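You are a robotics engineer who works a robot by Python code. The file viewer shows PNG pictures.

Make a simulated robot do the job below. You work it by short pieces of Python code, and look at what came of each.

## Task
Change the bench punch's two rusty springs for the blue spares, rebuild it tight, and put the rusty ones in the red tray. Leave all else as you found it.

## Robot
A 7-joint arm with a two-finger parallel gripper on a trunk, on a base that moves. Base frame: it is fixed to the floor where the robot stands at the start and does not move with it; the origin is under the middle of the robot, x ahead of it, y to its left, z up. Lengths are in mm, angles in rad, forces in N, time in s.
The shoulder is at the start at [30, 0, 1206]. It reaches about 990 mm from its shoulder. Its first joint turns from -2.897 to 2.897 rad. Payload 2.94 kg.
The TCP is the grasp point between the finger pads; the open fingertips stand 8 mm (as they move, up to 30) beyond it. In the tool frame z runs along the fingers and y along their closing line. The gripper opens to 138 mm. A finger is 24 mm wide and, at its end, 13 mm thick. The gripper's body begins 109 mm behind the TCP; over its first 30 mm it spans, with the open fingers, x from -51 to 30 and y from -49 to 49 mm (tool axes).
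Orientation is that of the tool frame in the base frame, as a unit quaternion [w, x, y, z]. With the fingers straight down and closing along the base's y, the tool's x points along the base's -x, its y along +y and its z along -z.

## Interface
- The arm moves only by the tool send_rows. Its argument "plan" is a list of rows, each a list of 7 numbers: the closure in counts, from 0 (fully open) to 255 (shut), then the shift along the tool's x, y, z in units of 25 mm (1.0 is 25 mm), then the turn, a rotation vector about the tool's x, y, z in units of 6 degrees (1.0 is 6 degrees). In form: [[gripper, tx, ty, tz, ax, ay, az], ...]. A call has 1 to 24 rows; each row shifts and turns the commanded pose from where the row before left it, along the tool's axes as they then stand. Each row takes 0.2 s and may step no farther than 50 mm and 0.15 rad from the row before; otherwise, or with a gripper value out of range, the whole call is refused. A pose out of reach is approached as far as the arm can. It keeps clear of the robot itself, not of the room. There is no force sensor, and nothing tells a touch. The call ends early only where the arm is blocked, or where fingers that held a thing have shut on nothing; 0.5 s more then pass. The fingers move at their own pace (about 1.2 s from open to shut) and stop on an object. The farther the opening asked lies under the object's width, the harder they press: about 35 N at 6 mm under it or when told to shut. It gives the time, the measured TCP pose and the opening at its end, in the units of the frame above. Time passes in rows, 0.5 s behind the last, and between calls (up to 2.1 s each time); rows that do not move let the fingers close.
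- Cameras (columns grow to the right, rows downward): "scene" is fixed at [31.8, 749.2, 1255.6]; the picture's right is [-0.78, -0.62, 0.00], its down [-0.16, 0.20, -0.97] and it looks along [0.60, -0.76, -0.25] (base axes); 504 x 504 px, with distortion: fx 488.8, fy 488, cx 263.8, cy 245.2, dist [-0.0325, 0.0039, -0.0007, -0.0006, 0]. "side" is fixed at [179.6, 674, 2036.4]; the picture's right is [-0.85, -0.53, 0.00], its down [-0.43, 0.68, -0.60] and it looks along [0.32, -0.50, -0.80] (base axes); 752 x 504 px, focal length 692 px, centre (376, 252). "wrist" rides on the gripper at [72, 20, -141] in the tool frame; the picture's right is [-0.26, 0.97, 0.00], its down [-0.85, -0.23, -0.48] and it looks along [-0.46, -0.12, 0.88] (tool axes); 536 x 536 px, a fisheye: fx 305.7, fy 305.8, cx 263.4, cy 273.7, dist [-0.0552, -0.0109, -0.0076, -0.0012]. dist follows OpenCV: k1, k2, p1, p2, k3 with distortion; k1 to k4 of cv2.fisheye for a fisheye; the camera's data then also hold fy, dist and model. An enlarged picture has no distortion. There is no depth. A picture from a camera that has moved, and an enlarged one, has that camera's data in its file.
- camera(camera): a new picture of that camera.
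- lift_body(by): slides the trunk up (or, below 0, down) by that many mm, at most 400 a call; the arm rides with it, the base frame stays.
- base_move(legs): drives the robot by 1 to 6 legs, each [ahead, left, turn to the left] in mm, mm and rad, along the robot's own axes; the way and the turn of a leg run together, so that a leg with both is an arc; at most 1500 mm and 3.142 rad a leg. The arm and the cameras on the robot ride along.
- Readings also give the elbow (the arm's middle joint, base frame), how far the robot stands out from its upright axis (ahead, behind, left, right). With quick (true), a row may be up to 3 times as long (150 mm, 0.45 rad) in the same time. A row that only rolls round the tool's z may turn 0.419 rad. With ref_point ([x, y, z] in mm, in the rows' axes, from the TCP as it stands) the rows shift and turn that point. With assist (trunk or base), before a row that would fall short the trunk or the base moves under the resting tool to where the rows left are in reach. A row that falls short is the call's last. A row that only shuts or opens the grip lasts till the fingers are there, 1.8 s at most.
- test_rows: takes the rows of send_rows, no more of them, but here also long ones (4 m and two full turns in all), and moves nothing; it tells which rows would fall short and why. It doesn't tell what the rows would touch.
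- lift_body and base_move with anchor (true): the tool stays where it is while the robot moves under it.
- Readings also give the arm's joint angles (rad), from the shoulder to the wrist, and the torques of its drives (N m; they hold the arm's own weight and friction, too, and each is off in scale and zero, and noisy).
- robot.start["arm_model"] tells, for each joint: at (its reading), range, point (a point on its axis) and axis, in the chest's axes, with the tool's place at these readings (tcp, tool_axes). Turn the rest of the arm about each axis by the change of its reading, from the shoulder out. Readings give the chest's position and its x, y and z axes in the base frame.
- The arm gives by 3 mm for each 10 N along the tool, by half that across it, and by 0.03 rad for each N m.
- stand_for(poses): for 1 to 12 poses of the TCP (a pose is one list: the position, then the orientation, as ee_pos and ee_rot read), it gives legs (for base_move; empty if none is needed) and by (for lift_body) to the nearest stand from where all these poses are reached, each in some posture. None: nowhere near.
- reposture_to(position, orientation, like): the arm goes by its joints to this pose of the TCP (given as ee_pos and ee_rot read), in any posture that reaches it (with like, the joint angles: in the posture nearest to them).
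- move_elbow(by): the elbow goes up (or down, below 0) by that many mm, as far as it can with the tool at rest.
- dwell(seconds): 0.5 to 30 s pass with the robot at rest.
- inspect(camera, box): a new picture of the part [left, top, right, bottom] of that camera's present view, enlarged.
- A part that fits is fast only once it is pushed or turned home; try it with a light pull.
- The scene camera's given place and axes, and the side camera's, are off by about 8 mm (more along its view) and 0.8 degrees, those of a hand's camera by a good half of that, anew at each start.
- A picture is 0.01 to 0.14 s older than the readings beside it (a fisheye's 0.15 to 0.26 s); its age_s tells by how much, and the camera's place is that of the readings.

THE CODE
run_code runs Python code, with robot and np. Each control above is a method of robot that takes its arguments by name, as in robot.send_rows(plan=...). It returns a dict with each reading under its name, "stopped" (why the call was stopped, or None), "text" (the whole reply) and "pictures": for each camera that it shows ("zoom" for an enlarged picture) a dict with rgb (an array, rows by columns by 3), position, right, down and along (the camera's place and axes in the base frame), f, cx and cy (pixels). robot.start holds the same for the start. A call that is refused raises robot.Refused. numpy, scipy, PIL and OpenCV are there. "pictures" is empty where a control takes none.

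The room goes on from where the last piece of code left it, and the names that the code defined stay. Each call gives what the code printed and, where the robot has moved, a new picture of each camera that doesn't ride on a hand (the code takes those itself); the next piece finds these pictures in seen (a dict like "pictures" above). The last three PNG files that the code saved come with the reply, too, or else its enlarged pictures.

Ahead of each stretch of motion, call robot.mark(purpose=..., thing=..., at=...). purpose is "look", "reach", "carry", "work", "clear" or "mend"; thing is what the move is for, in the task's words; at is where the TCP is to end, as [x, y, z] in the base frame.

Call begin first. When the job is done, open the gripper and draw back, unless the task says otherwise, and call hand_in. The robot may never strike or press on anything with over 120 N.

Request:
begin()

```text
The code runs in /workdir/runs/start0.
clock: 0.0
ee_pos: [334.5, -241.1, 1213.0]
ee_rot: [0.0, 0.0, 1.0, 0.0]
gripper_width: 138.1
joint angles: [0.202, 0.037, -0.482, 1.868, 0.017, 1.243, -0.688]
joint torques: [-0.42, -8.31, 0.01, -9.26, 0.24, -0.03, 0.01]
elbow: [69.7, -20.4, 1563.5]
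trunk travel left (down, up): [-426.0, 28.0]
robot x, y, heading: [2.2, 0.0, 0.003]
stands out: [385.0, 283.0, 283.0, 334.0]
chest position: [-0.2, 0.4, 1205.3]
chest axes: [[1.0, 0.0, 0.0], [0.0, 1.0, 0.0], [0.0, 0.0, 1.0]]
at 0 s; pictures: scene, side
```

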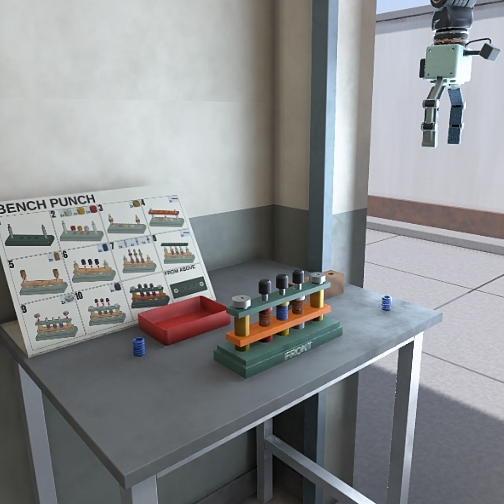

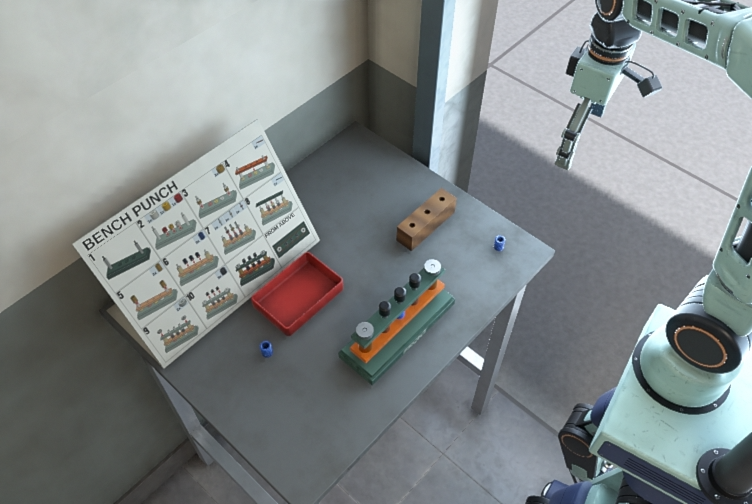

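```python
from PIL import Image
print(robot.start.keys())
print(robot.start['arm_model'])
def save(p,name):
    Image.fromarray(p['rgb']).save(name)
def zoom(cam,box,name):
    r=robot.inspect(camera=cam,box=box)
    p=r['pictures']['zoom']
    save(p,name)
    print({k:(v if k!='rgb' else v.shape) for k,v in p.items()})
    return p
z1=zoom('scene',[0,180,220,360],'a.png')
z2=zoom('side',[70,115,325,370],'b.png')
z3=zoom('scene',[205,250,355,390],'c.png')
```

```text
dict_keys(['stopped', 'text', 'clock', 'ee_pos', 'ee_rot', 'gripper_width', 'joint angles', 'joint torques', 'elbow', 'trunk travel left (down, up)', 'robot x, y, heading', 'stands out', 'chest position', 'chest axes', 'pictures', 'arm_model'])
{'at': [0.20176, 0.03683, -0.48101, 1.86698, 0.01815, 1.24215, -0.68818], 'range': [[-2.86234, 2.86234], [-1.46608, 2.05949], [-2.56563, 2.56563], [0.03491, 2.56563], [-2.86234, 2.86234], [-2.00713, 2.00713], [-3.00197, 3.00197]], 'point': [[30.0, 0.0, -140.0], [30.0, 0.0, 0.0], [33.9, -0.8, 107.9], [69.5, -24.2, 358.6], [160.3, -98.1, 354.8], [334.3, -241.2, 278.0], [334.3, -241.1, 208.0]], 'axis': [[0.0, 0.0, -1.0], [0.2003, 0.9797, 0.0], [0.0361, -0.0074, 0.9993], [0.6305, 0.776, -0.017], [0.731, -0.6011, -0.3229], [0.6352, 0.7724, 0.0001], [0.0, 0.0002, -1.0]], 'slides': [False, False, False, False, False, False, False], 'tcp': [334.3, -241.1, 6.0], 'tool_axes': [[-1.0, 0.0, 0.0], [0.0, 1.0, 0.0002], [0.0, 0.0002, -1.0]]}
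{'position': array([  31.8,  749.2, 1255.6]), 'right': array([-0.7835, -0.6214,  0.    ]), 'down': array([-0.1575,  0.1986, -0.9673]), 'along': array([ 0.6011, -0.7579, -0.2535]), 'f': 1106.0, 'cx': 603.1, 'cy': 194.6, 'age_s': 0.04, 'rgb': (504, 504, 3)}
{'position': array([ 179.6,  674. , 2036.4]), 'right': array([-0.8463, -0.5327,  0.    ]), 'down': array([-0.428 ,  0.6801, -0.5953]), 'along': array([ 0.3171, -0.5038, -0.8035]), 'f': 1368.4, 'cx': 728.8, 'cy': 270.8, 'age_s': 0.045, 'rgb': (504, 752, 3)}
{'position': array([  31.8,  749.2, 1255.6]), 'right': array([-0.7835, -0.6214,  0.    ]), 'down': array([-0.1575,  0.1986, -0.9673]), 'along': array([ 0.6011, -0.7579, -0.2535]), 'f': 1635.4, 'cx': 197.4, 'cy': 0.1, 'age_s': 0.04, 'rgb': (504, 504, 3)}
at 0 s; pictures: a.png, b.png, c.png
```

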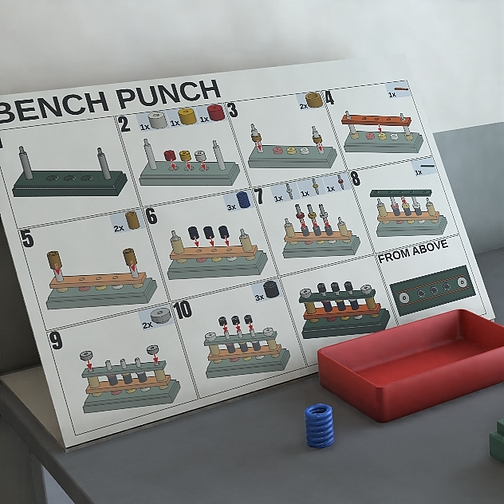

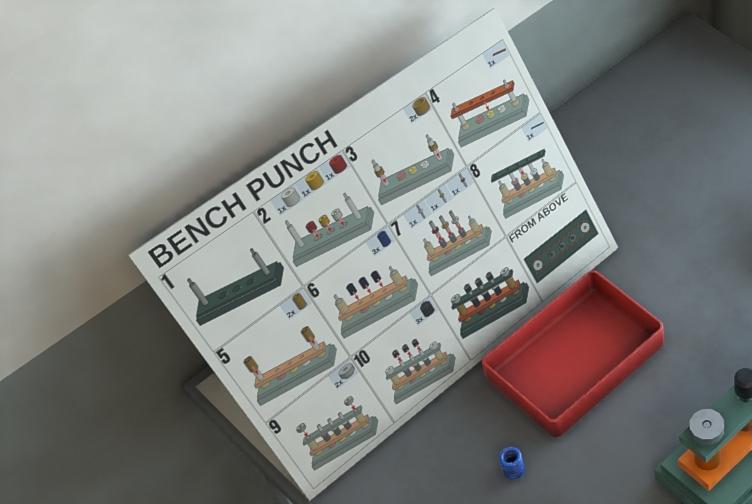

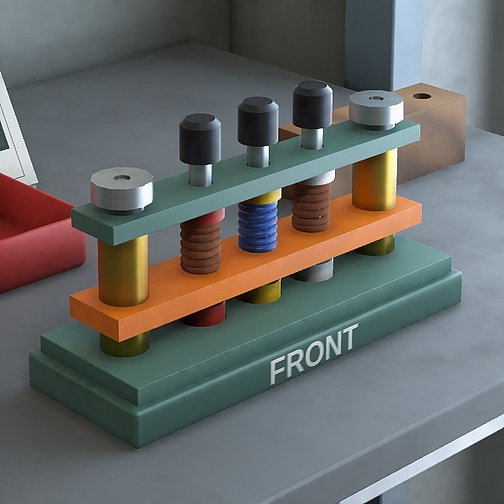

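```python
def z(cam,box):
    return robot.inspect(camera=cam,box=box)['pictures']['zoom']
def mont(ps,name,cols=2):
    ims=[p['rgb'] if isinstance(p,dict) else p for p in ps]
    h=max(i.shape[0] for i in ims); w=max(i.shape[1] for i in ims)
    rows=(len(ims)+cols-1)//cols
    M=np.zeros((rows*h,cols*w,3),np.uint8)
    for k,i in enumerate(ims):
        M[(k//cols)*h:(k//cols)*h+i.shape[0],(k%cols)*w:(k%cols)*w+i.shape[1]]=i
    Image.fromarray(M).save(name)
mont([z('scene',[0,205,65,270]),z('scene',[50,198,110,258]),z('scene',[95,195,155,255]),z('scene',[135,188,195,248])],'a.png')
mont([z('scene',[5,248,70,313]),z('scene',[60,238,120,298]),z('scene',[108,232,168,292]),z('scene',[148,225,208,285])],'b.png')
mont([z('scene',[20,290,85,355]),z('scene',[72,278,132,338]),z('scene',[118,265,178,325]),z('scene',[158,255,218,315])],'c.png')
```

```text
at 0 s; pictures: a.png, b.png, c.png
```

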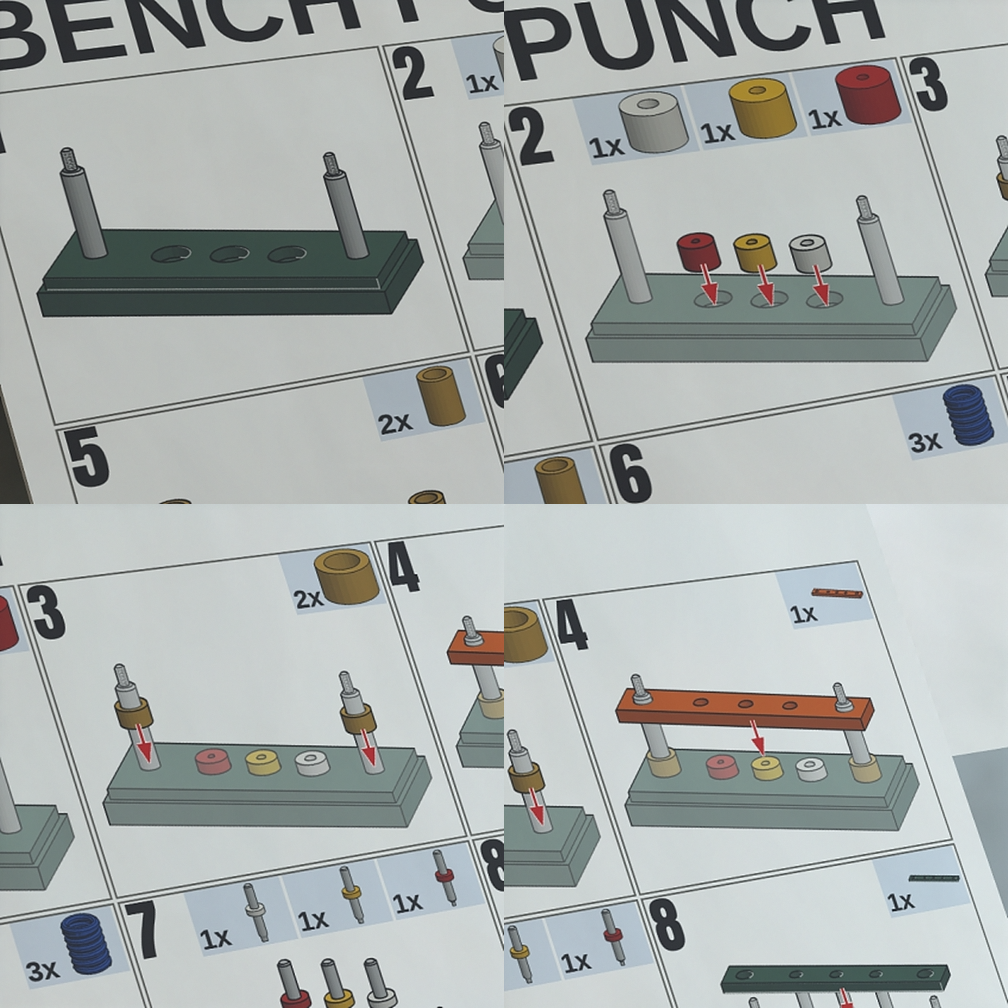

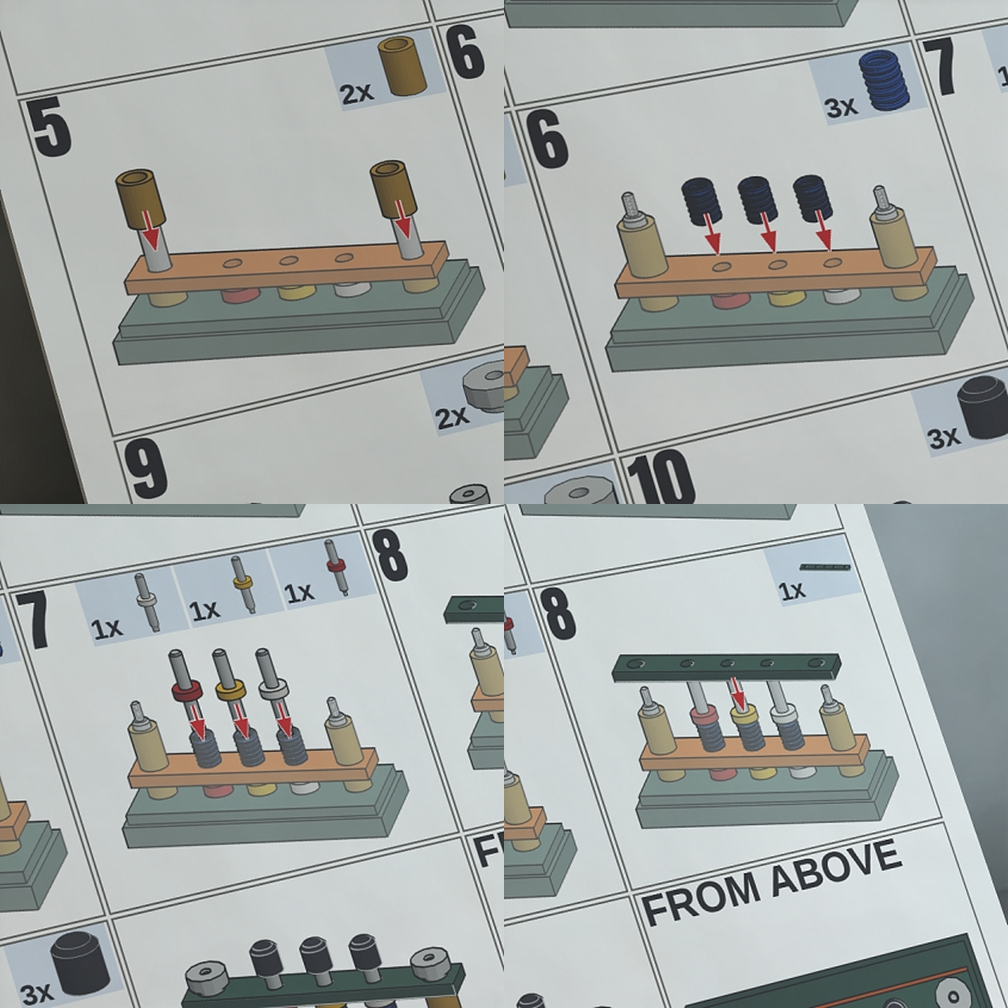

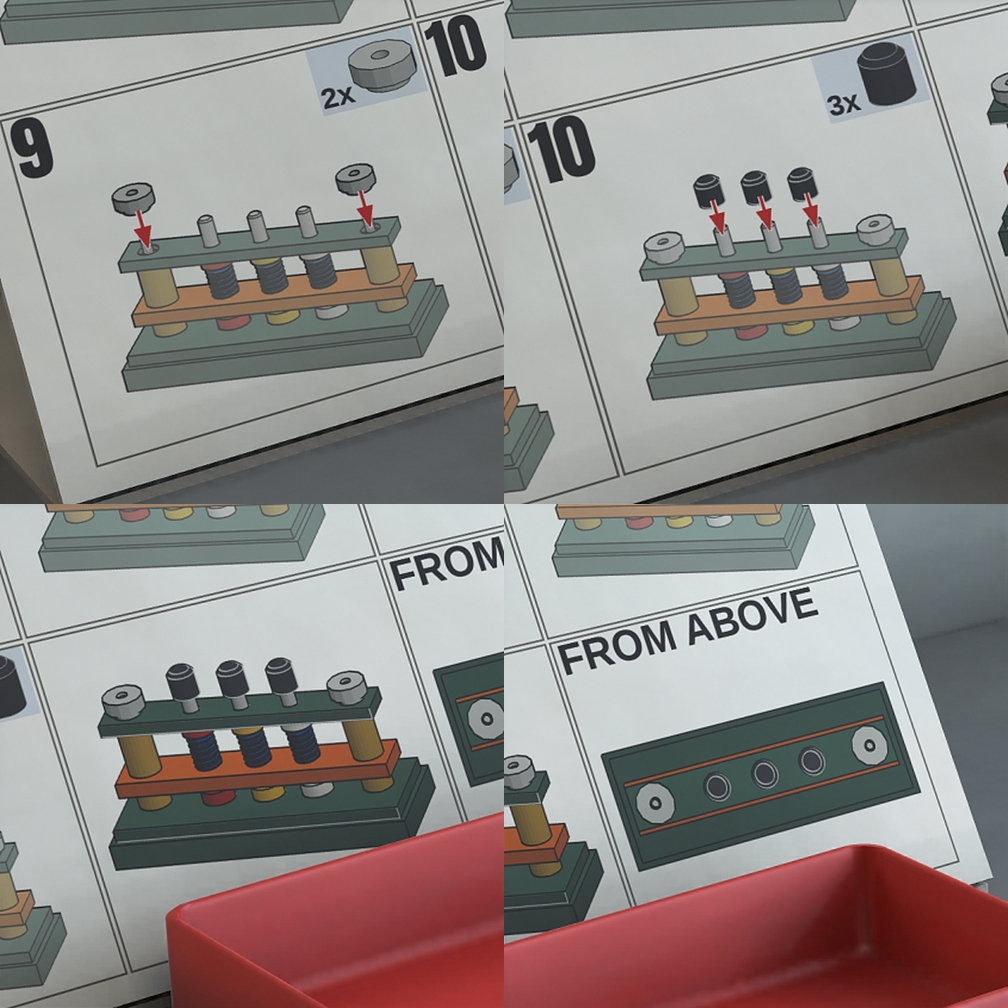

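```python
sA=z('scene',[205,265,289,349]); sB=z('scene',[265,255,349,339]); sC=z('scene',[205,310,289,394]); sD=z('scene',[270,290,354,374])
mont([sA,sB,sC,sD],'a.png')
dA=z('side',[330,300,455,384]); dB=z('side',[360,250,485,334])
mont([dA,dB],'b.png',1)
w0=robot.camera(camera='wrist')['pictures']['wrist']
print({k:(v if k!='rgb' else v.shape) for k,v in w0.items()})
save(w0,'c.png')
for p in (sA,sB,sC,sD,dA,dB): print(p['f'],p['cx'],p['cy'],p['rgb'].shape)
print({k:(v if k!='rgb' else v.shape) for k,v in robot.start['pictures']['scene'].items()})
```

```text
{'position': array([ 262.4, -220. , 1353.3]), 'right': array([2.616e-01, 9.652e-01, 1.000e-04]), 'down': array([ 0.8486, -0.2301,  0.4763]), 'along': array([ 0.4597, -0.1246, -0.8793]), 'f': 305.7, 'cx': 263.4, 'cy': 273.7, 'fy': 305.8, 'dist': array([-0.0552, -0.0109, -0.0076, -0.0012]), 'model': 'fisheye', 'age_s': 0.225, 'rgb': (536, 536, 3)}
2920.5 352.5 -118.8 (504, 504, 3)
2920.5 -7.0 -59.0 (504, 504, 3)
2911.6 352.1 -387.3 (504, 504, 3)
2908.7 -36.1 -267.2 (504, 504, 3)
4154.2 277.0 -288.0 (504, 752, 3)
4154.2 97.0 12.0 (504, 752, 3)
{'position': array([  31.8,  749.2, 1255.6]), 'right': array([-0.7835, -0.6214,  0.    ]), 'down': array([-0.1575,  0.1986, -0.9673]), 'along': array([ 0.6011, -0.7579, -0.2535]), 'f': 488.8, 'cx': 263.8, 'cy': 245.2, 'fy': 488.0, 'dist': array([-0.0325,  0.0039, -0.0007, -0.0006,  0.    ]), 'model': 'radial', 'age_s': 0.04, 'rgb': (504, 504, 3)}
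at 0 s; pictures: a.png, b.png, c.png
```

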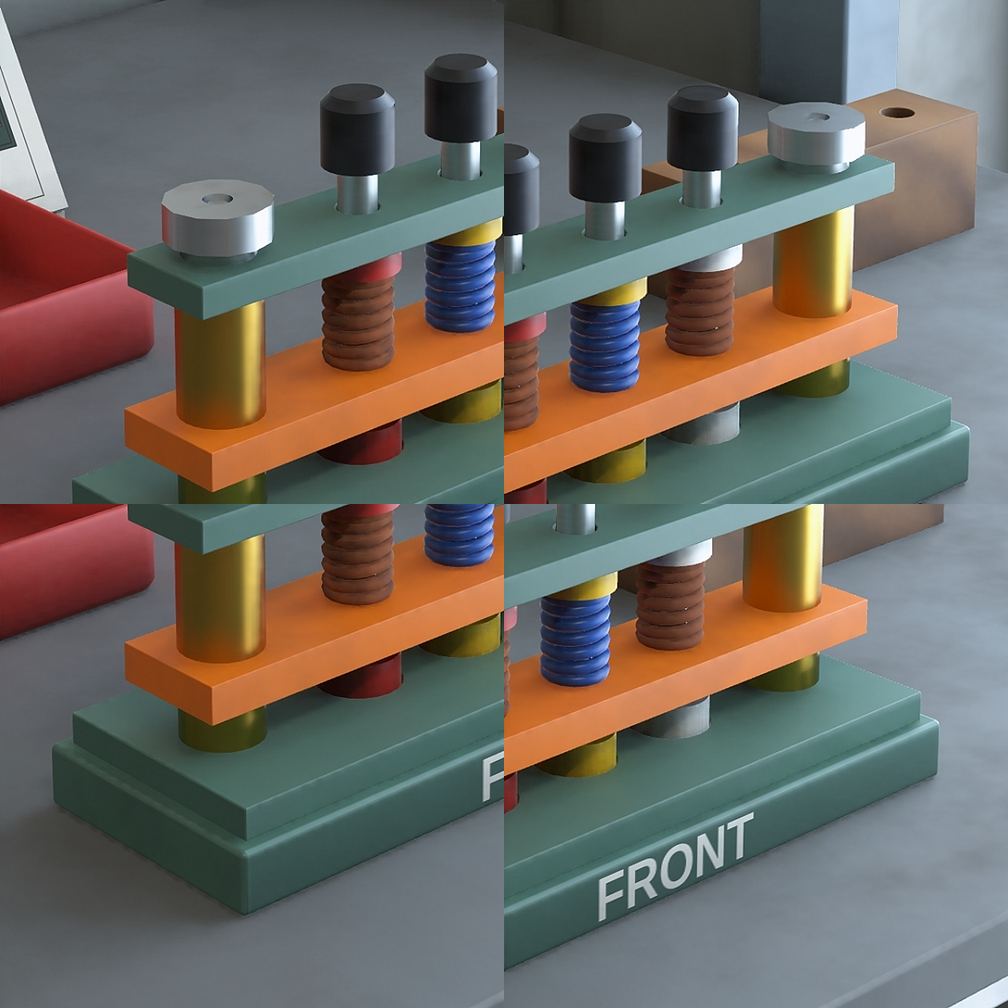

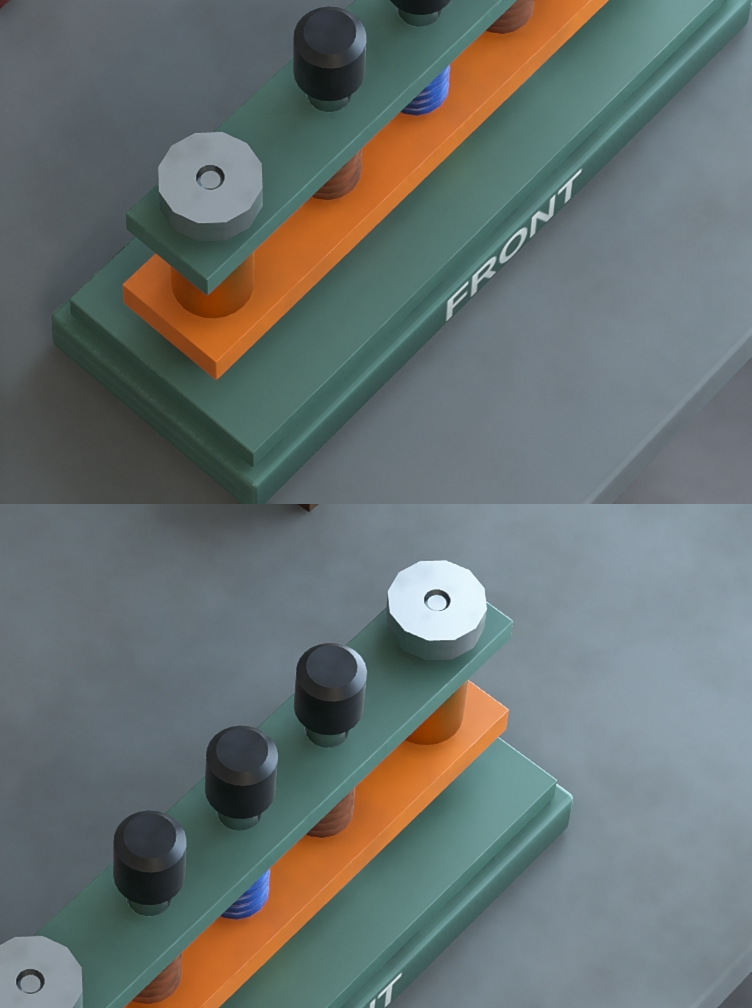

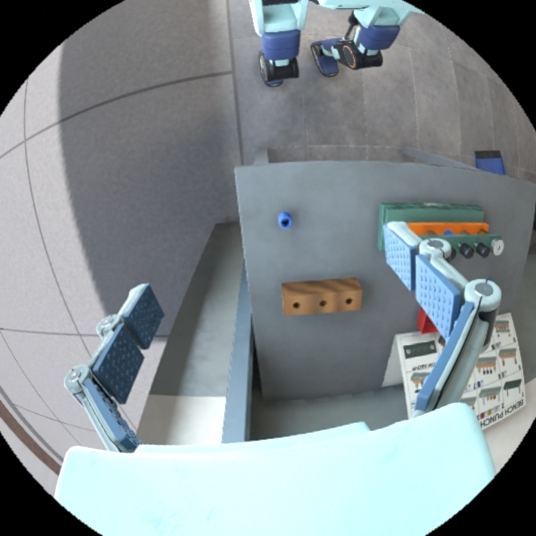

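```python
dC=z('side',[385,180,510,264]); dD=z('side',[235,245,360,365]); dE=z('side',[520,95,645,179])
mont([dC,dD,dE],'a.png',2)
sE=z('scene',[365,265,449,349]); sF=z('scene',[120,285,204,369]); sG=z('scene',[400,70,484,154]); sH=z('scene',[160,275,244,359])
mont([sE,sF,sG,sH],'b.png')
wA=z('wrist',[260,200,380,320]); wB=z('wrist',[370,170,520,320]); wC=z('wrist',[60,270,200,410]); wD=z('wrist',[220,145,310,235])
mont([wA,wB,wC,wD],'c.png')
for p in (dC,dD,dE,sE,sF,sG,sH,wA,wB,wC,wD): print(p['f'],p['cx'],p['cy'],p['rgb'].shape,p['position'],p['right'],p['down'],p['along'])
```

```text
4154.2 -53.0 432.0 (504, 752, 3) [ 179.6  674.  2036.4] [-0.8463 -0.5327  0.    ] [-0.428   0.6801 -0.5953] [ 0.3171 -0.5038 -0.8035]
2907.9 705.7 29.4 (504, 752, 3) [ 179.6  674.  2036.4] [-0.8463 -0.5327  0.    ] [-0.428   0.6801 -0.5953] [ 0.3171 -0.5038 -0.8035]
4154.2 -863.0 942.0 (504, 752, 3) [ 179.6  674.  2036.4] [-0.8463 -0.5327  0.    ] [-0.428   0.6801 -0.5953] [ 0.3171 -0.5038 -0.8035]
2894.1 -600.4 -117.0 (504, 504, 3) [  31.8  749.2 1255.6] [-0.7835 -0.6214  0.    ] [-0.1575  0.1986 -0.9673] [ 0.6011 -0.7579 -0.2535]
2905.7 859.3 -237.3 (504, 504, 3) [  31.8  749.2 1255.6] [-0.7835 -0.6214  0.    ] [-0.1575  0.1986 -0.9673] [ 0.6011 -0.7579 -0.2535]
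2868.1 -802.6 1040.8 (504, 504, 3) [  31.8  749.2 1255.6] [-0.7835 -0.6214  0.    ] [-0.1575  0.1986 -0.9673] [ 0.6011 -0.7579 -0.2535]
2914.6 621.4 -178.3 (504, 504, 3) [  31.8  749.2 1255.6] [-0.7835 -0.6214  0.    ] [-0.1575  0.1986 -0.9673] [ 0.6011 -0.7579 -0.2535]
1256.4 14.0 330.9 (536, 536, 3) [ 262.4 -220.  1353.3] [2.616e-01 9.652e-01 1.000e-04] [ 0.8486 -0.2301  0.4763] [ 0.4597 -0.1246 -0.8793]
539.4 -198.5 355.2 (536, 536, 3) [ 262.4 -220.  1353.3] [2.616e-01 9.652e-01 1.000e-04] [ 0.8486 -0.2301  0.4763] [ 0.4597 -0.1246 -0.8793]
747.1 693.3 41.0 (536, 536, 3) [ 262.4 -220.  1353.3] [2.616e-01 9.652e-01 1.000e-04] [ 0.8486 -0.2301  0.4763] [ 0.4597 -0.1246 -0.8793]
1622.7 258.2 742.2 (536, 536, 3) [ 262.4 -220.  1353.3] [2.616e-01 9.652e-01 1.000e-04] [ 0.8486 -0.2301  0.4763] [ 0.4597 -0.1246 -0.8793]
at 0 s; pictures: a.png, b.png, c.png
```

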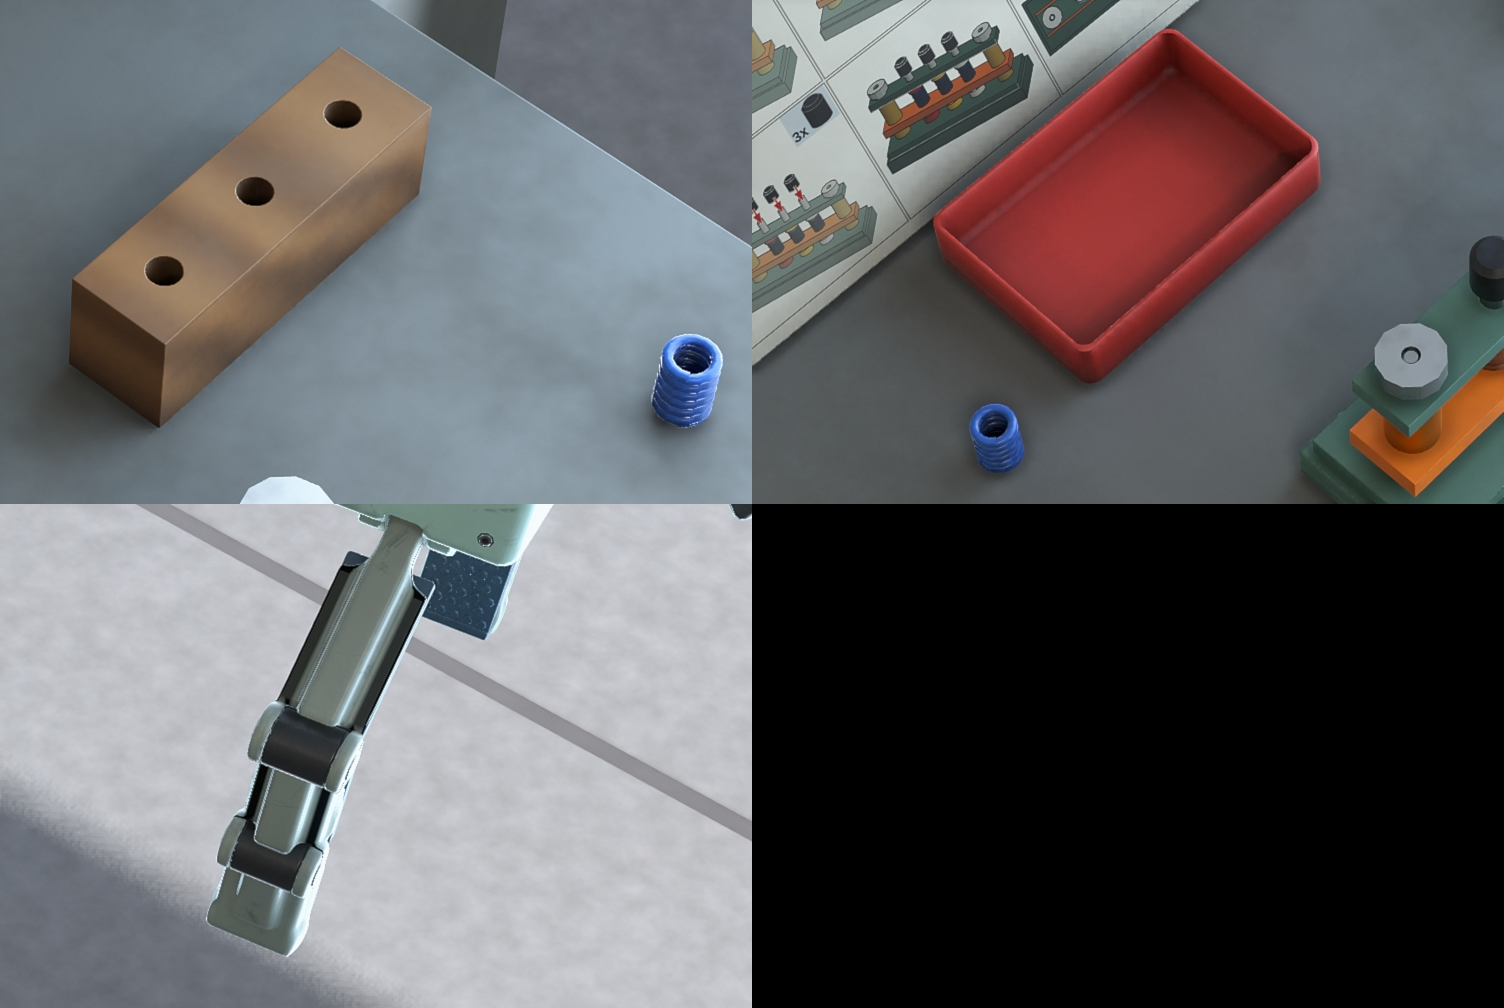

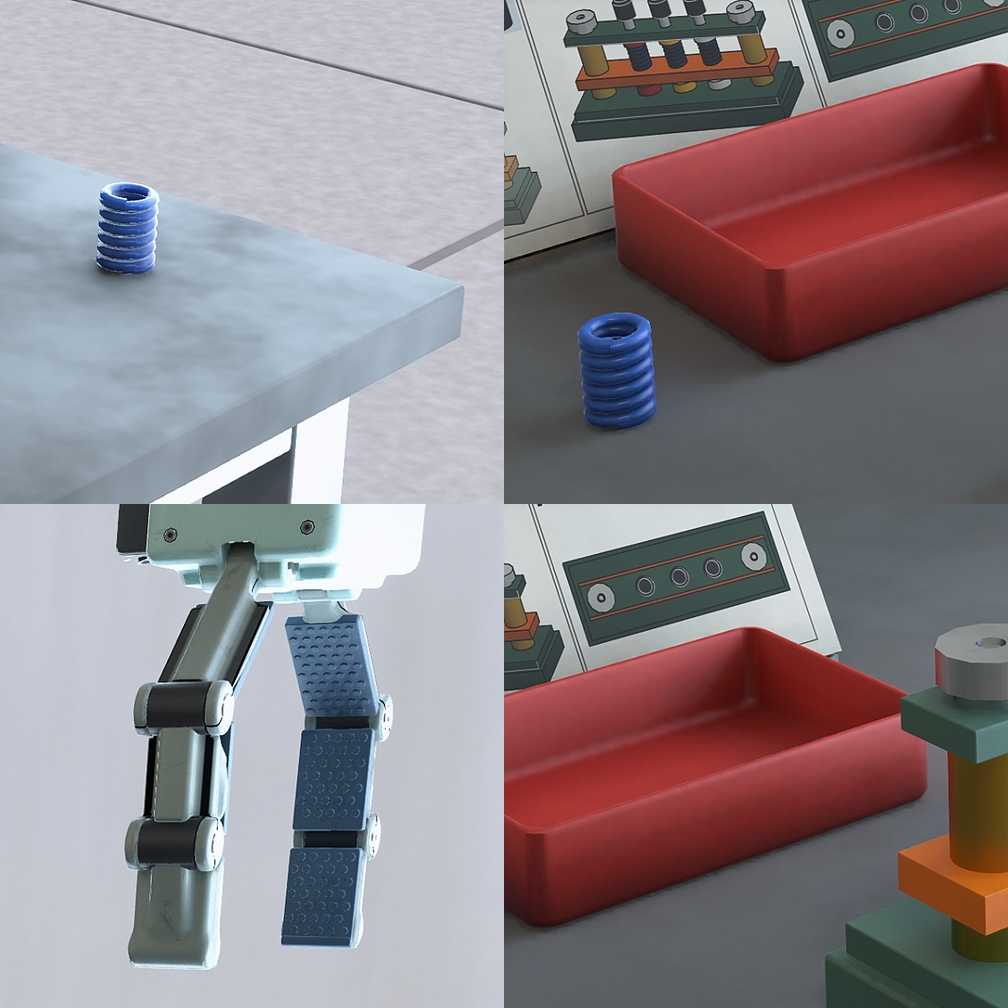

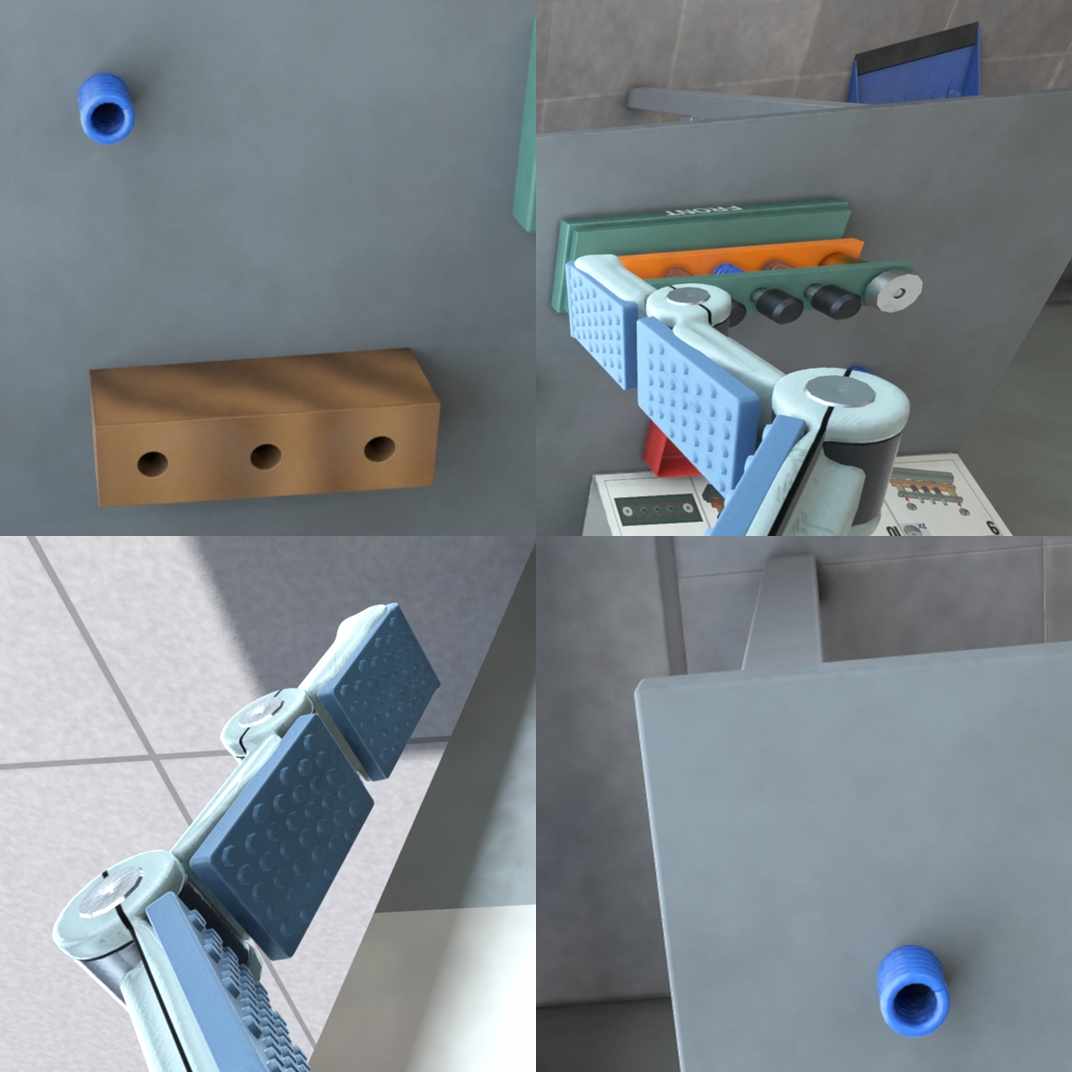

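```python
from scipy.spatial.transform import Rotation as Rot
from scipy.optimize import least_squares
import cv2
np.set_printoptions(precision=2,suppress=True,linewidth=160)
def q2R(q): return Rot.from_quat([q[1],q[2],q[3],q[0]]).as_matrix()
def R2q(R):
    q=Rot.from_matrix(R).as_quat(); return [q[3],q[0],q[1],q[2]]
def camR(p):
    M=np.array([p['right'],p['down'],p['along']]).T
    U,_,V=np.linalg.svd(M); return U@V
CORR={'scene':np.zeros(6),'side':np.zeros(6),'wrist':np.zeros(6)}
def campose(p,cam,c=None):
    if c is None: c=CORR[cam]
    R=camR(p)
    return np.array(p['position'])+R@c[:3], R@Rot.from_rotvec(c[3:]*1e-3).as_matrix()
def proj(p,cam,X,c=None):
    o,R=campose(p,cam,c)
    Y=(np.atleast_2d(X)-o)@R
    if p.get('model')=='fisheye':
        r=np.hypot(Y[:,0],Y[:,1]); th=np.arctan2(r,Y[:,2]); k=p['dist']
        td=th*(1+k[0]*th**2+k[1]*th**4+k[2]*th**6+k[3]*th**8)
        uv=np.c_[p['f']*td*Y[:,0]/r+p['cx'],p['fy']*td*Y[:,1]/r+p['cy']]
    elif p.get('model')=='radial':
        K=np.array([[p['f'],0,p['cx']],[0,p['fy'],p['cy']],[0,0,1]])
        uv=cv2.projectPoints(Y,np.zeros(3),np.zeros(3),K,np.array(p['dist']))[0][:,0]
    else:
        uv=np.c_[p['f']*Y[:,0]/Y[:,2]+p['cx'],p['f']*Y[:,1]/Y[:,2]+p['cy']]
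    return uv if np.ndim(X)>1 else uv[0]
def ray(p,cam,uv):
    o,R=campose(p,cam)
    d=R@np.array([(uv[0]-p['cx'])/p['f'],(uv[1]-p['cy'])/p['f'],1])
    return o,d/np.linalg.norm(d)
def onz(p,cam,uv,zz):
    o,d=ray(p,cam,uv); return o+d*(zz-o[2])/d[2]
OBS=[]
def ob(p,cam,off=(0,0),**k):
    for n,uv in k.items(): OBS.append((p,cam,n,np.array(uv,float)-np.array(off)))
ob(sA,'scene',nutL=(217.5,199),cap1=(357,91.5),cap2=(460.5,61.5),tFL=(203,287),tBL=(128,253),oFL=(212,450),oBL=(125,408),tFLb=(203.5,320),oFLb=(213,492))
ob(sB,'scene',(504,0),cap2=(605,122),cap3=(702,93.5),nutR=(818,116.5),tFR=(895,164),oFR=(898,306),h3=(897,112.5),kFR=(977,112),bFR=(951,399),kFRb=(974,228))
ob(sC,'scene',(0,504),bFL=(246,808),bBL=(73,713))
ob(sE,'scene',spR=(129,192),tabFR=(463,285))
ob(sF,'scene',(504,0),spL=(615,327))
ob(dA,'side',nutL=(210,177.5),cap1=(330,31),tFL=(208,281),tBL=(127,213),oFL=(216,362),oBL=(123,288),bFL=(254,452),bBL=(70,299),tFLb=(208.5,295),oFLb=(217,379))
ob(dB,'side',(0,504),nutR=(437,600),cap3=(331,667),cap2=(242,750),cap1=(150,836),tFR=(512,622),oFR=(508,710),bFR=(557,781))
ob(dC,'side',h3=(343,113.5),h2=(254,191),h1=(164,270.5),kBR=(341,47),kFR=(432,106),kFL=(165,344),kBL=(73,280),kFLb=(160,428),kFRb=(419,194),spR=(692,357))
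ob(dD,'side',(752,0),spL=(995,425))
ob(wA,'wrist',spR=(107,118.5),h3=(152.5,463.5),h2=(265.5,456),h1=(380,448.5),kFR=(95,426),kBR=(100,507),kFL=(440,403),kBL=(433,485),kFRb=(90,371),kFLb=(411,348))
ob(wB,'wrist',(536,0),nutL=(900,293),cap1=(848,307),cap2=(789,310))
PTS={}
SAMEZ=[['nutL','nutR'],['cap1','cap2','cap3'],['tFL','tBL','tFR'],['oFL','oBL','oFR'],['bFL','bBL','bFR'],['h1','h2','h3','kBR','kFR','kFL','kBL'],['spL','spR'],['kFLb','kFRb']]
KNOWN={}
def tri(obs):
    A=np.zeros((3,3));b=np.zeros(3)
    for p,cam,uv in obs:
        o,d=ray(p,cam,uv); M=np.eye(3)-np.outer(d,d); A+=M; b+=M@o
    return np.linalg.solve(A,b)
def bundle(verbose=True):
    names=sorted({o[2] for o in OBS if (len({tuple(np.round(q[0]['position'])) for q in OBS if q[2]==o[2]})>=2 or o[2] in KNOWN)})
    obs=[o for o in OBS if o[2] in names]
    X0=[KNOWN[n][0] if n in KNOWN else tri([(o[0],o[1],o[3]) for o in obs if o[2]==n]) for n in names]
    cams=['scene','side','wrist']
    sig={'scene':np.array([5,5,8,9,9,9.]),'side':np.array([5,5,8,9,9,9.]),'wrist':np.array([3,3,4,5,5,5.])}
    def res(x):
        C={c:x[6*i:6*i+6] for i,c in enumerate(cams)}
        P=dict(zip(names,x[18:].reshape(-1,3)))
        r=[(proj(p,cam,P[n],C[cam])-uv)/1.2 for p,cam,n,uv in obs]
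        r+=[C[c]/sig[c] for c in cams]
        for g in SAMEZ:
            zs=np.array([P[n][2] for n in g if n in P])
            if len(zs)>1: r.append((zs-zs.mean())/0.2)
        for n,(X,s) in KNOWN.items():
            if n in P: r.append((P[n]-X)/s)
        return np.concatenate(r)
    s=least_squares(res,np.r_[np.concatenate([CORR[c] for c in cams]),np.ravel(X0)],loss='soft_l1',f_scale=2)
    cov=np.linalg.inv(s.jac.T@s.jac); sd=np.sqrt(np.diag(cov))
    for i,c in enumerate(cams):
        CORR[c]=s.x[6*i:6*i+6]; print(c,CORR[c],'sd',sd[6*i:6*i+6])
    for i,n in enumerate(names):
        PTS[n]=s.x[18+3*i:21+3*i]
        if verbose: print(n,PTS[n],'sd',sd[18+3*i:21+3*i],'res',[round(float(np.linalg.norm(proj(o[0],o[1],PTS[n])-o[3])),1) for o in obs if o[2]==n])
bundle()
```

```text
scene [ 7.45  3.1   1.29  5.38 13.49  7.93] sd [3.79 3.62 5.2  2.98 3.78 2.4 ]
side [ 0.4  -0.23 -5.59  0.21  0.83  1.12] sd [3.85 3.98 6.3  3.17 3.11 3.89]
wrist [ 1.58  1.8   0.79  2.53 -3.43  0.55] sd [3.05 2.88 3.42 4.29 4.53 3.37]
bBL [570.97 173.02 870.67] sd [4.12 3.46 4.76] res [0.2, 0.2]
bFL [493.1  187.26 870.67] sd [3.8  3.34 4.76] res [0.4, 0.4]
bFR [449.56 -46.57 870.68] sd [3.77 3.45 4.76] res [0.3, 0.3]
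cap1 [517.8  104.44 982.28] sd [3.73 3.26 4.24] res [0.5, 0.6, 0.5, 0.3]
cap2 [510.2   63.4  982.22] sd [3.72 3.26 4.24] res [0.6, 0.4, 0.2, 1.9]
cap3 [502.63  22.53 982.26] sd [3.73 3.31 4.25] res [0.2, 0.2]
h1 [ 602.89 -146.17  891.94] sd [4.37 3.74 4.9 ] res [0.2, 0.3]
h2 [ 593.9  -195.18  891.91] sd [4.4  3.87 4.9 ] res [0.5, 0.7]
h3 [ 584.62 -244.26  891.95] sd [4.42 4.04 4.9 ] res [0.3, 0.3, 0.5]
kBL [ 628.24 -125.66  891.92] sd [4.47 3.73 4.9 ] res [0.7, 0.7]
kBR [ 601.09 -272.24  891.97] sd [4.54 4.18 4.9 ] res [0.5, 0.6]
kFL [ 586.07 -118.09  891.92] sd [4.27 3.64 4.89] res [0.3, 0.3]
kFLb [ 585.82 -117.57  843.21] sd [4.37 3.73 5.2 ] res [0.8, 1.2]
kFR [ 558.93 -264.36  891.97] sd [4.34 4.08 4.9 ] res [0.9, 1.0, 0.9]
kFRb [ 558.69 -263.84  843.12] sd [4.43 4.2  5.2 ] res [1.2, 0.3, 1.3]
nutL [527.25 156.85 963.1 ] sd [3.79 3.33 4.36] res [1.0, 0.5, 1.5]
nutR [492.7  -29.77 963.14] sd [3.77 3.42 4.36] res [0.9, 0.8]
oBL [549.5  173.22 899.19] sd [3.98 3.4  4.62] res [0.7, 0.8]
oFL [511.43 179.5  899.24] sd [3.82 3.34 4.62] res [0.8, 0.5]
oFLb [511.74 178.91 886.47] sd [3.86 3.38 4.68] res [0.1, 0.1]
oFR [469.65 -44.98 899.13] sd [3.79 3.44 4.63] res [1.1, 0.6]
spL [697.75 243.58 871.01] sd [4.75 3.76 4.85] res [0.1, 0.1]
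spR [ 431.88 -227.23  871.02] sd [3.89 3.81 4.84] res [0.7, 0.8, 0.7]
tBL [547.13 172.54 946.91] sd [3.89 3.37 4.4 ] res [0.2, 0.2]
tFL [513.98 179.01 946.92] sd [3.76 3.32 4.39] res [0.1, 0.1]
tFLb [514.39 178.47 936.98] sd [3.79 3.35 4.43] res [0.3, 0.3]
tFR [472.78 -45.56 946.91] sd [3.74 3.42 4.4 ] res [0.6, 0.6]
at 0 s; pictures: none, as the robot has not moved
```

```python
S0=robot.start['pictures']['side']; SC0=robot.start['pictures']['scene']
print('table corners')
for uv in [(554,250),(357,123),(100,310),(318,503)]: print(onz(S0,'side',uv,843))
print(onz(sE,'scene',(463,285),843))
print('tray')
t1=tri([(dD,'side',(1085-752,348)),(sF,'scene',(775-504,268))]); print(t1)
for uv in [(1085,348),(935,217),(1168,30),(1318,145)]: print(onz(dD,'side',(uv[0]-752,uv[1]),t1[2]))
print('board')
for a,b in [((165,367),(30,357)),((318,241),(216,297)),((258,120),(181,180))]:
    K=np.array([[SC0['f'],0,SC0['cx']],[0,SC0['fy'],SC0['cy']],[0,0,1]])
    n=cv2.undistortPoints(np.array([[b]],float),K,np.array(SC0['dist']))[0,0]
    print(tri([(S0,'side',a),(SC0,'scene',(n[0]*SC0['f']+SC0['cx'],n[1]*SC0['f']+SC0['cy']))]))
def Rdown(yaw):
    # yaw: direction of the tool's x in the base xy plane, degrees
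    a=np.radians(yaw); x=np.array([np.cos(a),np.sin(a),0]); zz=np.array([0,0,-1.]); return np.c_[x,np.cross(zz,x),zz]
for yaw in (79.5,259.5):
    q=R2q(Rdown(yaw))
    poses=[[527,157,975]+q,[493,-30,975]+q,[698,244,880]+q,[698,244,1000]+q,[432,-227,880]+q,[603,-146,950]+q,[603,-146,1060]+q,[720,70,890]+q,[510,63,1080]+q]
    r=robot.stand_for(poses=poses); print(r['text'])
```

```text
table corners
[ 326.97 -284.43  843.  ]
[ 902.99 -390.31  843.  ]
[1045.81  345.78  843.  ]
[451.05 425.9  843.  ]
[ 323.74 -281.57  843.  ]
tray
[685.63 190.8  874.53]
[685.57 190.72 874.53]
[788.96 170.75 874.53]
[759.42  21.29 874.53]
[657.41  39.24 874.53]
board
[847.21 371.21 841.33]
[763.9  -27.44 856.86]
[ 902.36  -58.87 1113.89]
legs: [[150.0, 75.0, 0.0]]
by: 0.0
legs: [[150.0, 75.0, 0.0]]
by: 0.0
at 0 s; pictures: scene, side
```

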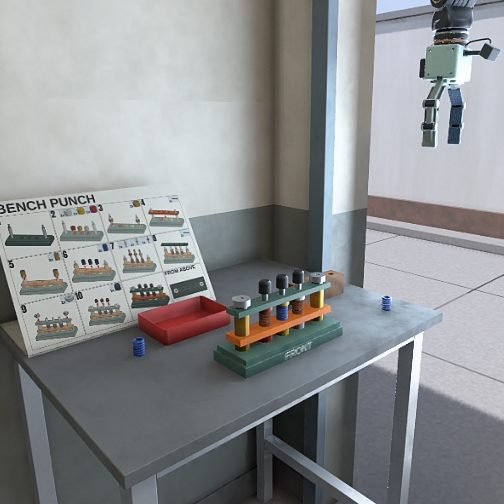

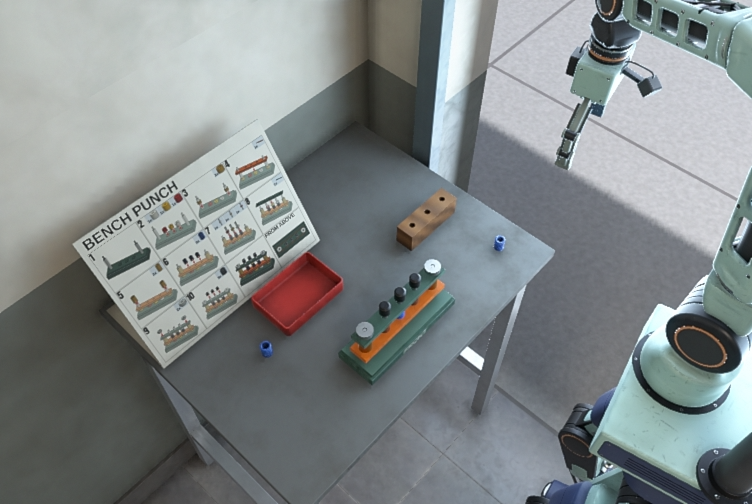

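```python
def rows_between(P0,R0,P1,R1,g):
    return [float(g)]+list(R0.T@(np.array(P1)-P0)/25)+list(np.degrees(Rot.from_matrix(R0.T@R1).as_rotvec())/6)
P=np.array(robot.start['ee_pos']); R=q2R(robot.start['ee_rot'])
for sh in ([0,0,0],[45,65,0],[65,75,0]):
    plan=[];Pp,Rp=P,R
    for X in [[510,63,1080],[510,63,920],[510,63,1050],[698,244,1030],[698,244,875],[698,244,1030],[715,100,1030],[715,100,880],[715,100,1030],[432,-227,1030],[432,-227,875],[603,-146,1060],[603,-146,950]]:
        X=np.array(X,float)-sh; plan.append(rows_between(Pp,Rp,X,Rdown(259.5),0)); Pp,Rp=X,Rdown(259.5)
    print(sh,robot.test_rows(plan=plan)['text'])
```

```text
[0, 0, 0] would fall short: row 4, 6 (row 4: the arm is stretched; short by 5.0 mm and 0.0 rad; another posture of the arm reaches the last pose; with assist the robot looks for a place from which the rows are in reach)
[45, 65, 0] every row is in reach
[65, 75, 0] every row is in reach
at 0 s; pictures: scene, side
```

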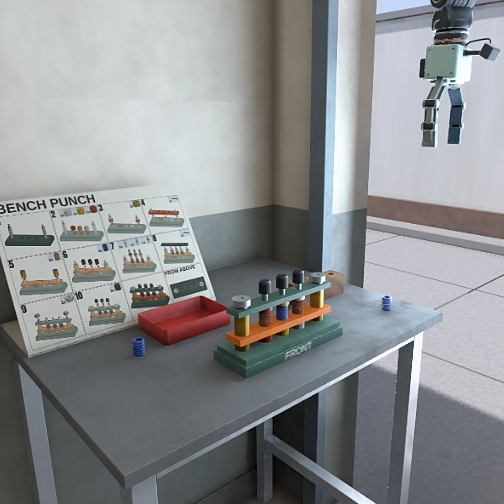

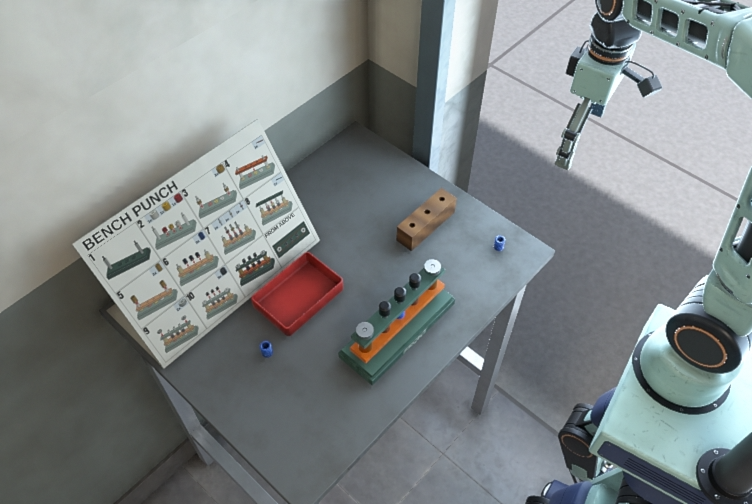

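```python
robot.mark(purpose='reach',thing='bench punch',at=[380,-176,1213])
r=robot.base_move(legs=[[45,65,0]])
print(r['text'])
w1=robot.camera(camera='wrist'); print(w1['text']); w1=w1['pictures']['wrist']
save(w1,'a.png')
```

```text
clock: 1.5
ee_pos: [378.6, -177.3, 1210.5]
ee_rot: [0.0, 0.0, 1.0, 0.0]
gripper_width: 138.1
joint angles: [0.202, 0.037, -0.482, 1.868, 0.017, 1.243, -0.688]
joint torques: [-0.23, -8.54, -0.38, -9.15, 0.12, -0.03, 0.07]
elbow: [113.1, 39.4, 1564.0]
trunk travel left (down, up): [-426.0, 28.0]
robot x, y, heading: [44.5, 64.7, -0.0]
stands out: [385.0, 283.0, 283.0, 334.0]
chest position: [43.5, 64.5, 1206.0]
chest axes: [[1.0, 0.0, -0.0002], [0.0, 1.0, -0.0002], [0.0002, 0.0002, 1.0]]
taken
at 2 s; pictures: scene, side, a.png
```

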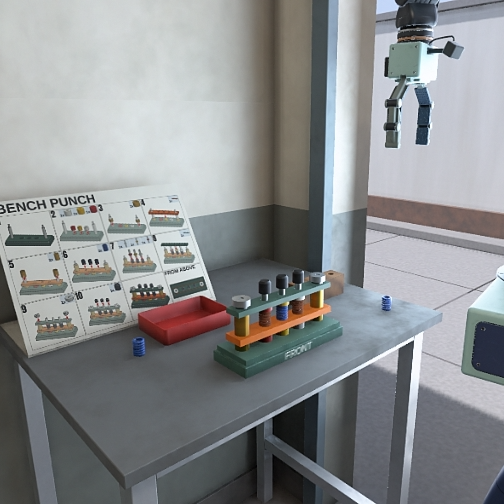

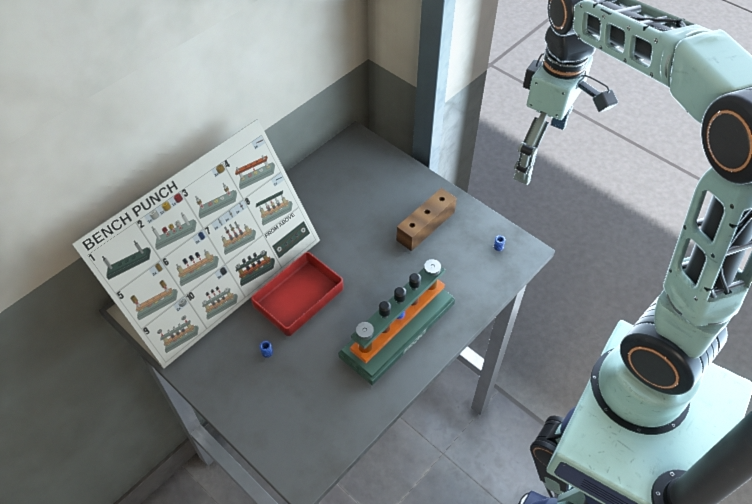

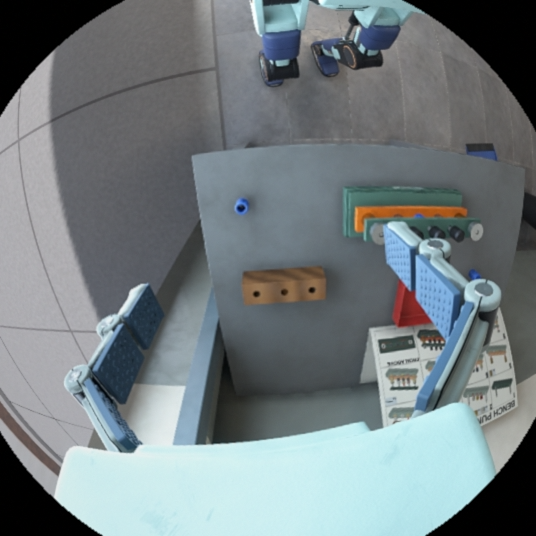

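```python
print({k:v for k,v in r.items() if k not in('text','pictures')})
print({k:(v if k!='rgb' else v.shape) for k,v in w1.items()})
print(repr(list(w1['right'])),repr(list(w1['along'])), list(w0['right']), list(w0['along']))
r1=r
w1A=z('wrist',[225,190,345,310]); w1B=z('wrist',[335,175,410,250]); w1C=z('wrist',[425,180,500,255]); w1D=z('wrist',[365,210,455,300])
mont([w1A,w1B,w1C,w1D],'a.png')
s1G=z('scene',[365,70,449,154]); d1G=z('side',[480,110,605,194])
mont([s1G,d1G],'b.png')
```

```text
{'stopped': None, 'clock': 1.5, 'ee_pos': [378.6, -177.3, 1210.5], 'ee_rot': [0.0, 0.0, 1.0, 0.0], 'gripper_width': 138.1, 'joint angles': [0.202, 0.037, -0.482, 1.868, 0.017, 1.243, -0.688], 'joint torques': [-0.23, -8.54, -0.38, -9.15, 0.12, -0.03, 0.07], 'elbow': [113.1, 39.4, 1564.0], 'trunk travel left (down, up)': [-426.0, 28.0], 'robot x, y, heading': [44.5, 64.7, -0.0], 'stands out': [385.0, 283.0, 283.0, 334.0], 'chest position': [43.5, 64.5, 1206.0], 'chest axes': [[1.0, 0.0, -0.0002], [0.0, 1.0, -0.0002], [0.0002, 0.0002, 1.0]]}
{'position': array([ 306.8, -157.5, 1353.9]), 'right': array([ 0.26,  0.97, -0.  ]), 'down': array([ 0.85, -0.23,  0.48]), 'along': array([ 0.46, -0.12, -0.88]), 'f': 305.7, 'cx': 263.4, 'cy': 273.7, 'fy': 305.8, 'dist': array([-0.06, -0.01, -0.01, -0.  ]), 'model': 'fisheye', 'age_s': 0.218, 'rgb': (536, 536, 3)}
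[np.float64(0.2614), np.float64(0.9653), np.float64(-0.0001)] [np.float64(0.4602), np.float64(-0.1248), np.float64(-0.879)] [np.float64(0.2616), np.float64(0.9652), np.float64(0.0001)] [np.float64(0.4597), np.float64(-0.1246), np.float64(-0.8793)]
at 2 s; pictures: a.png, b.png
```

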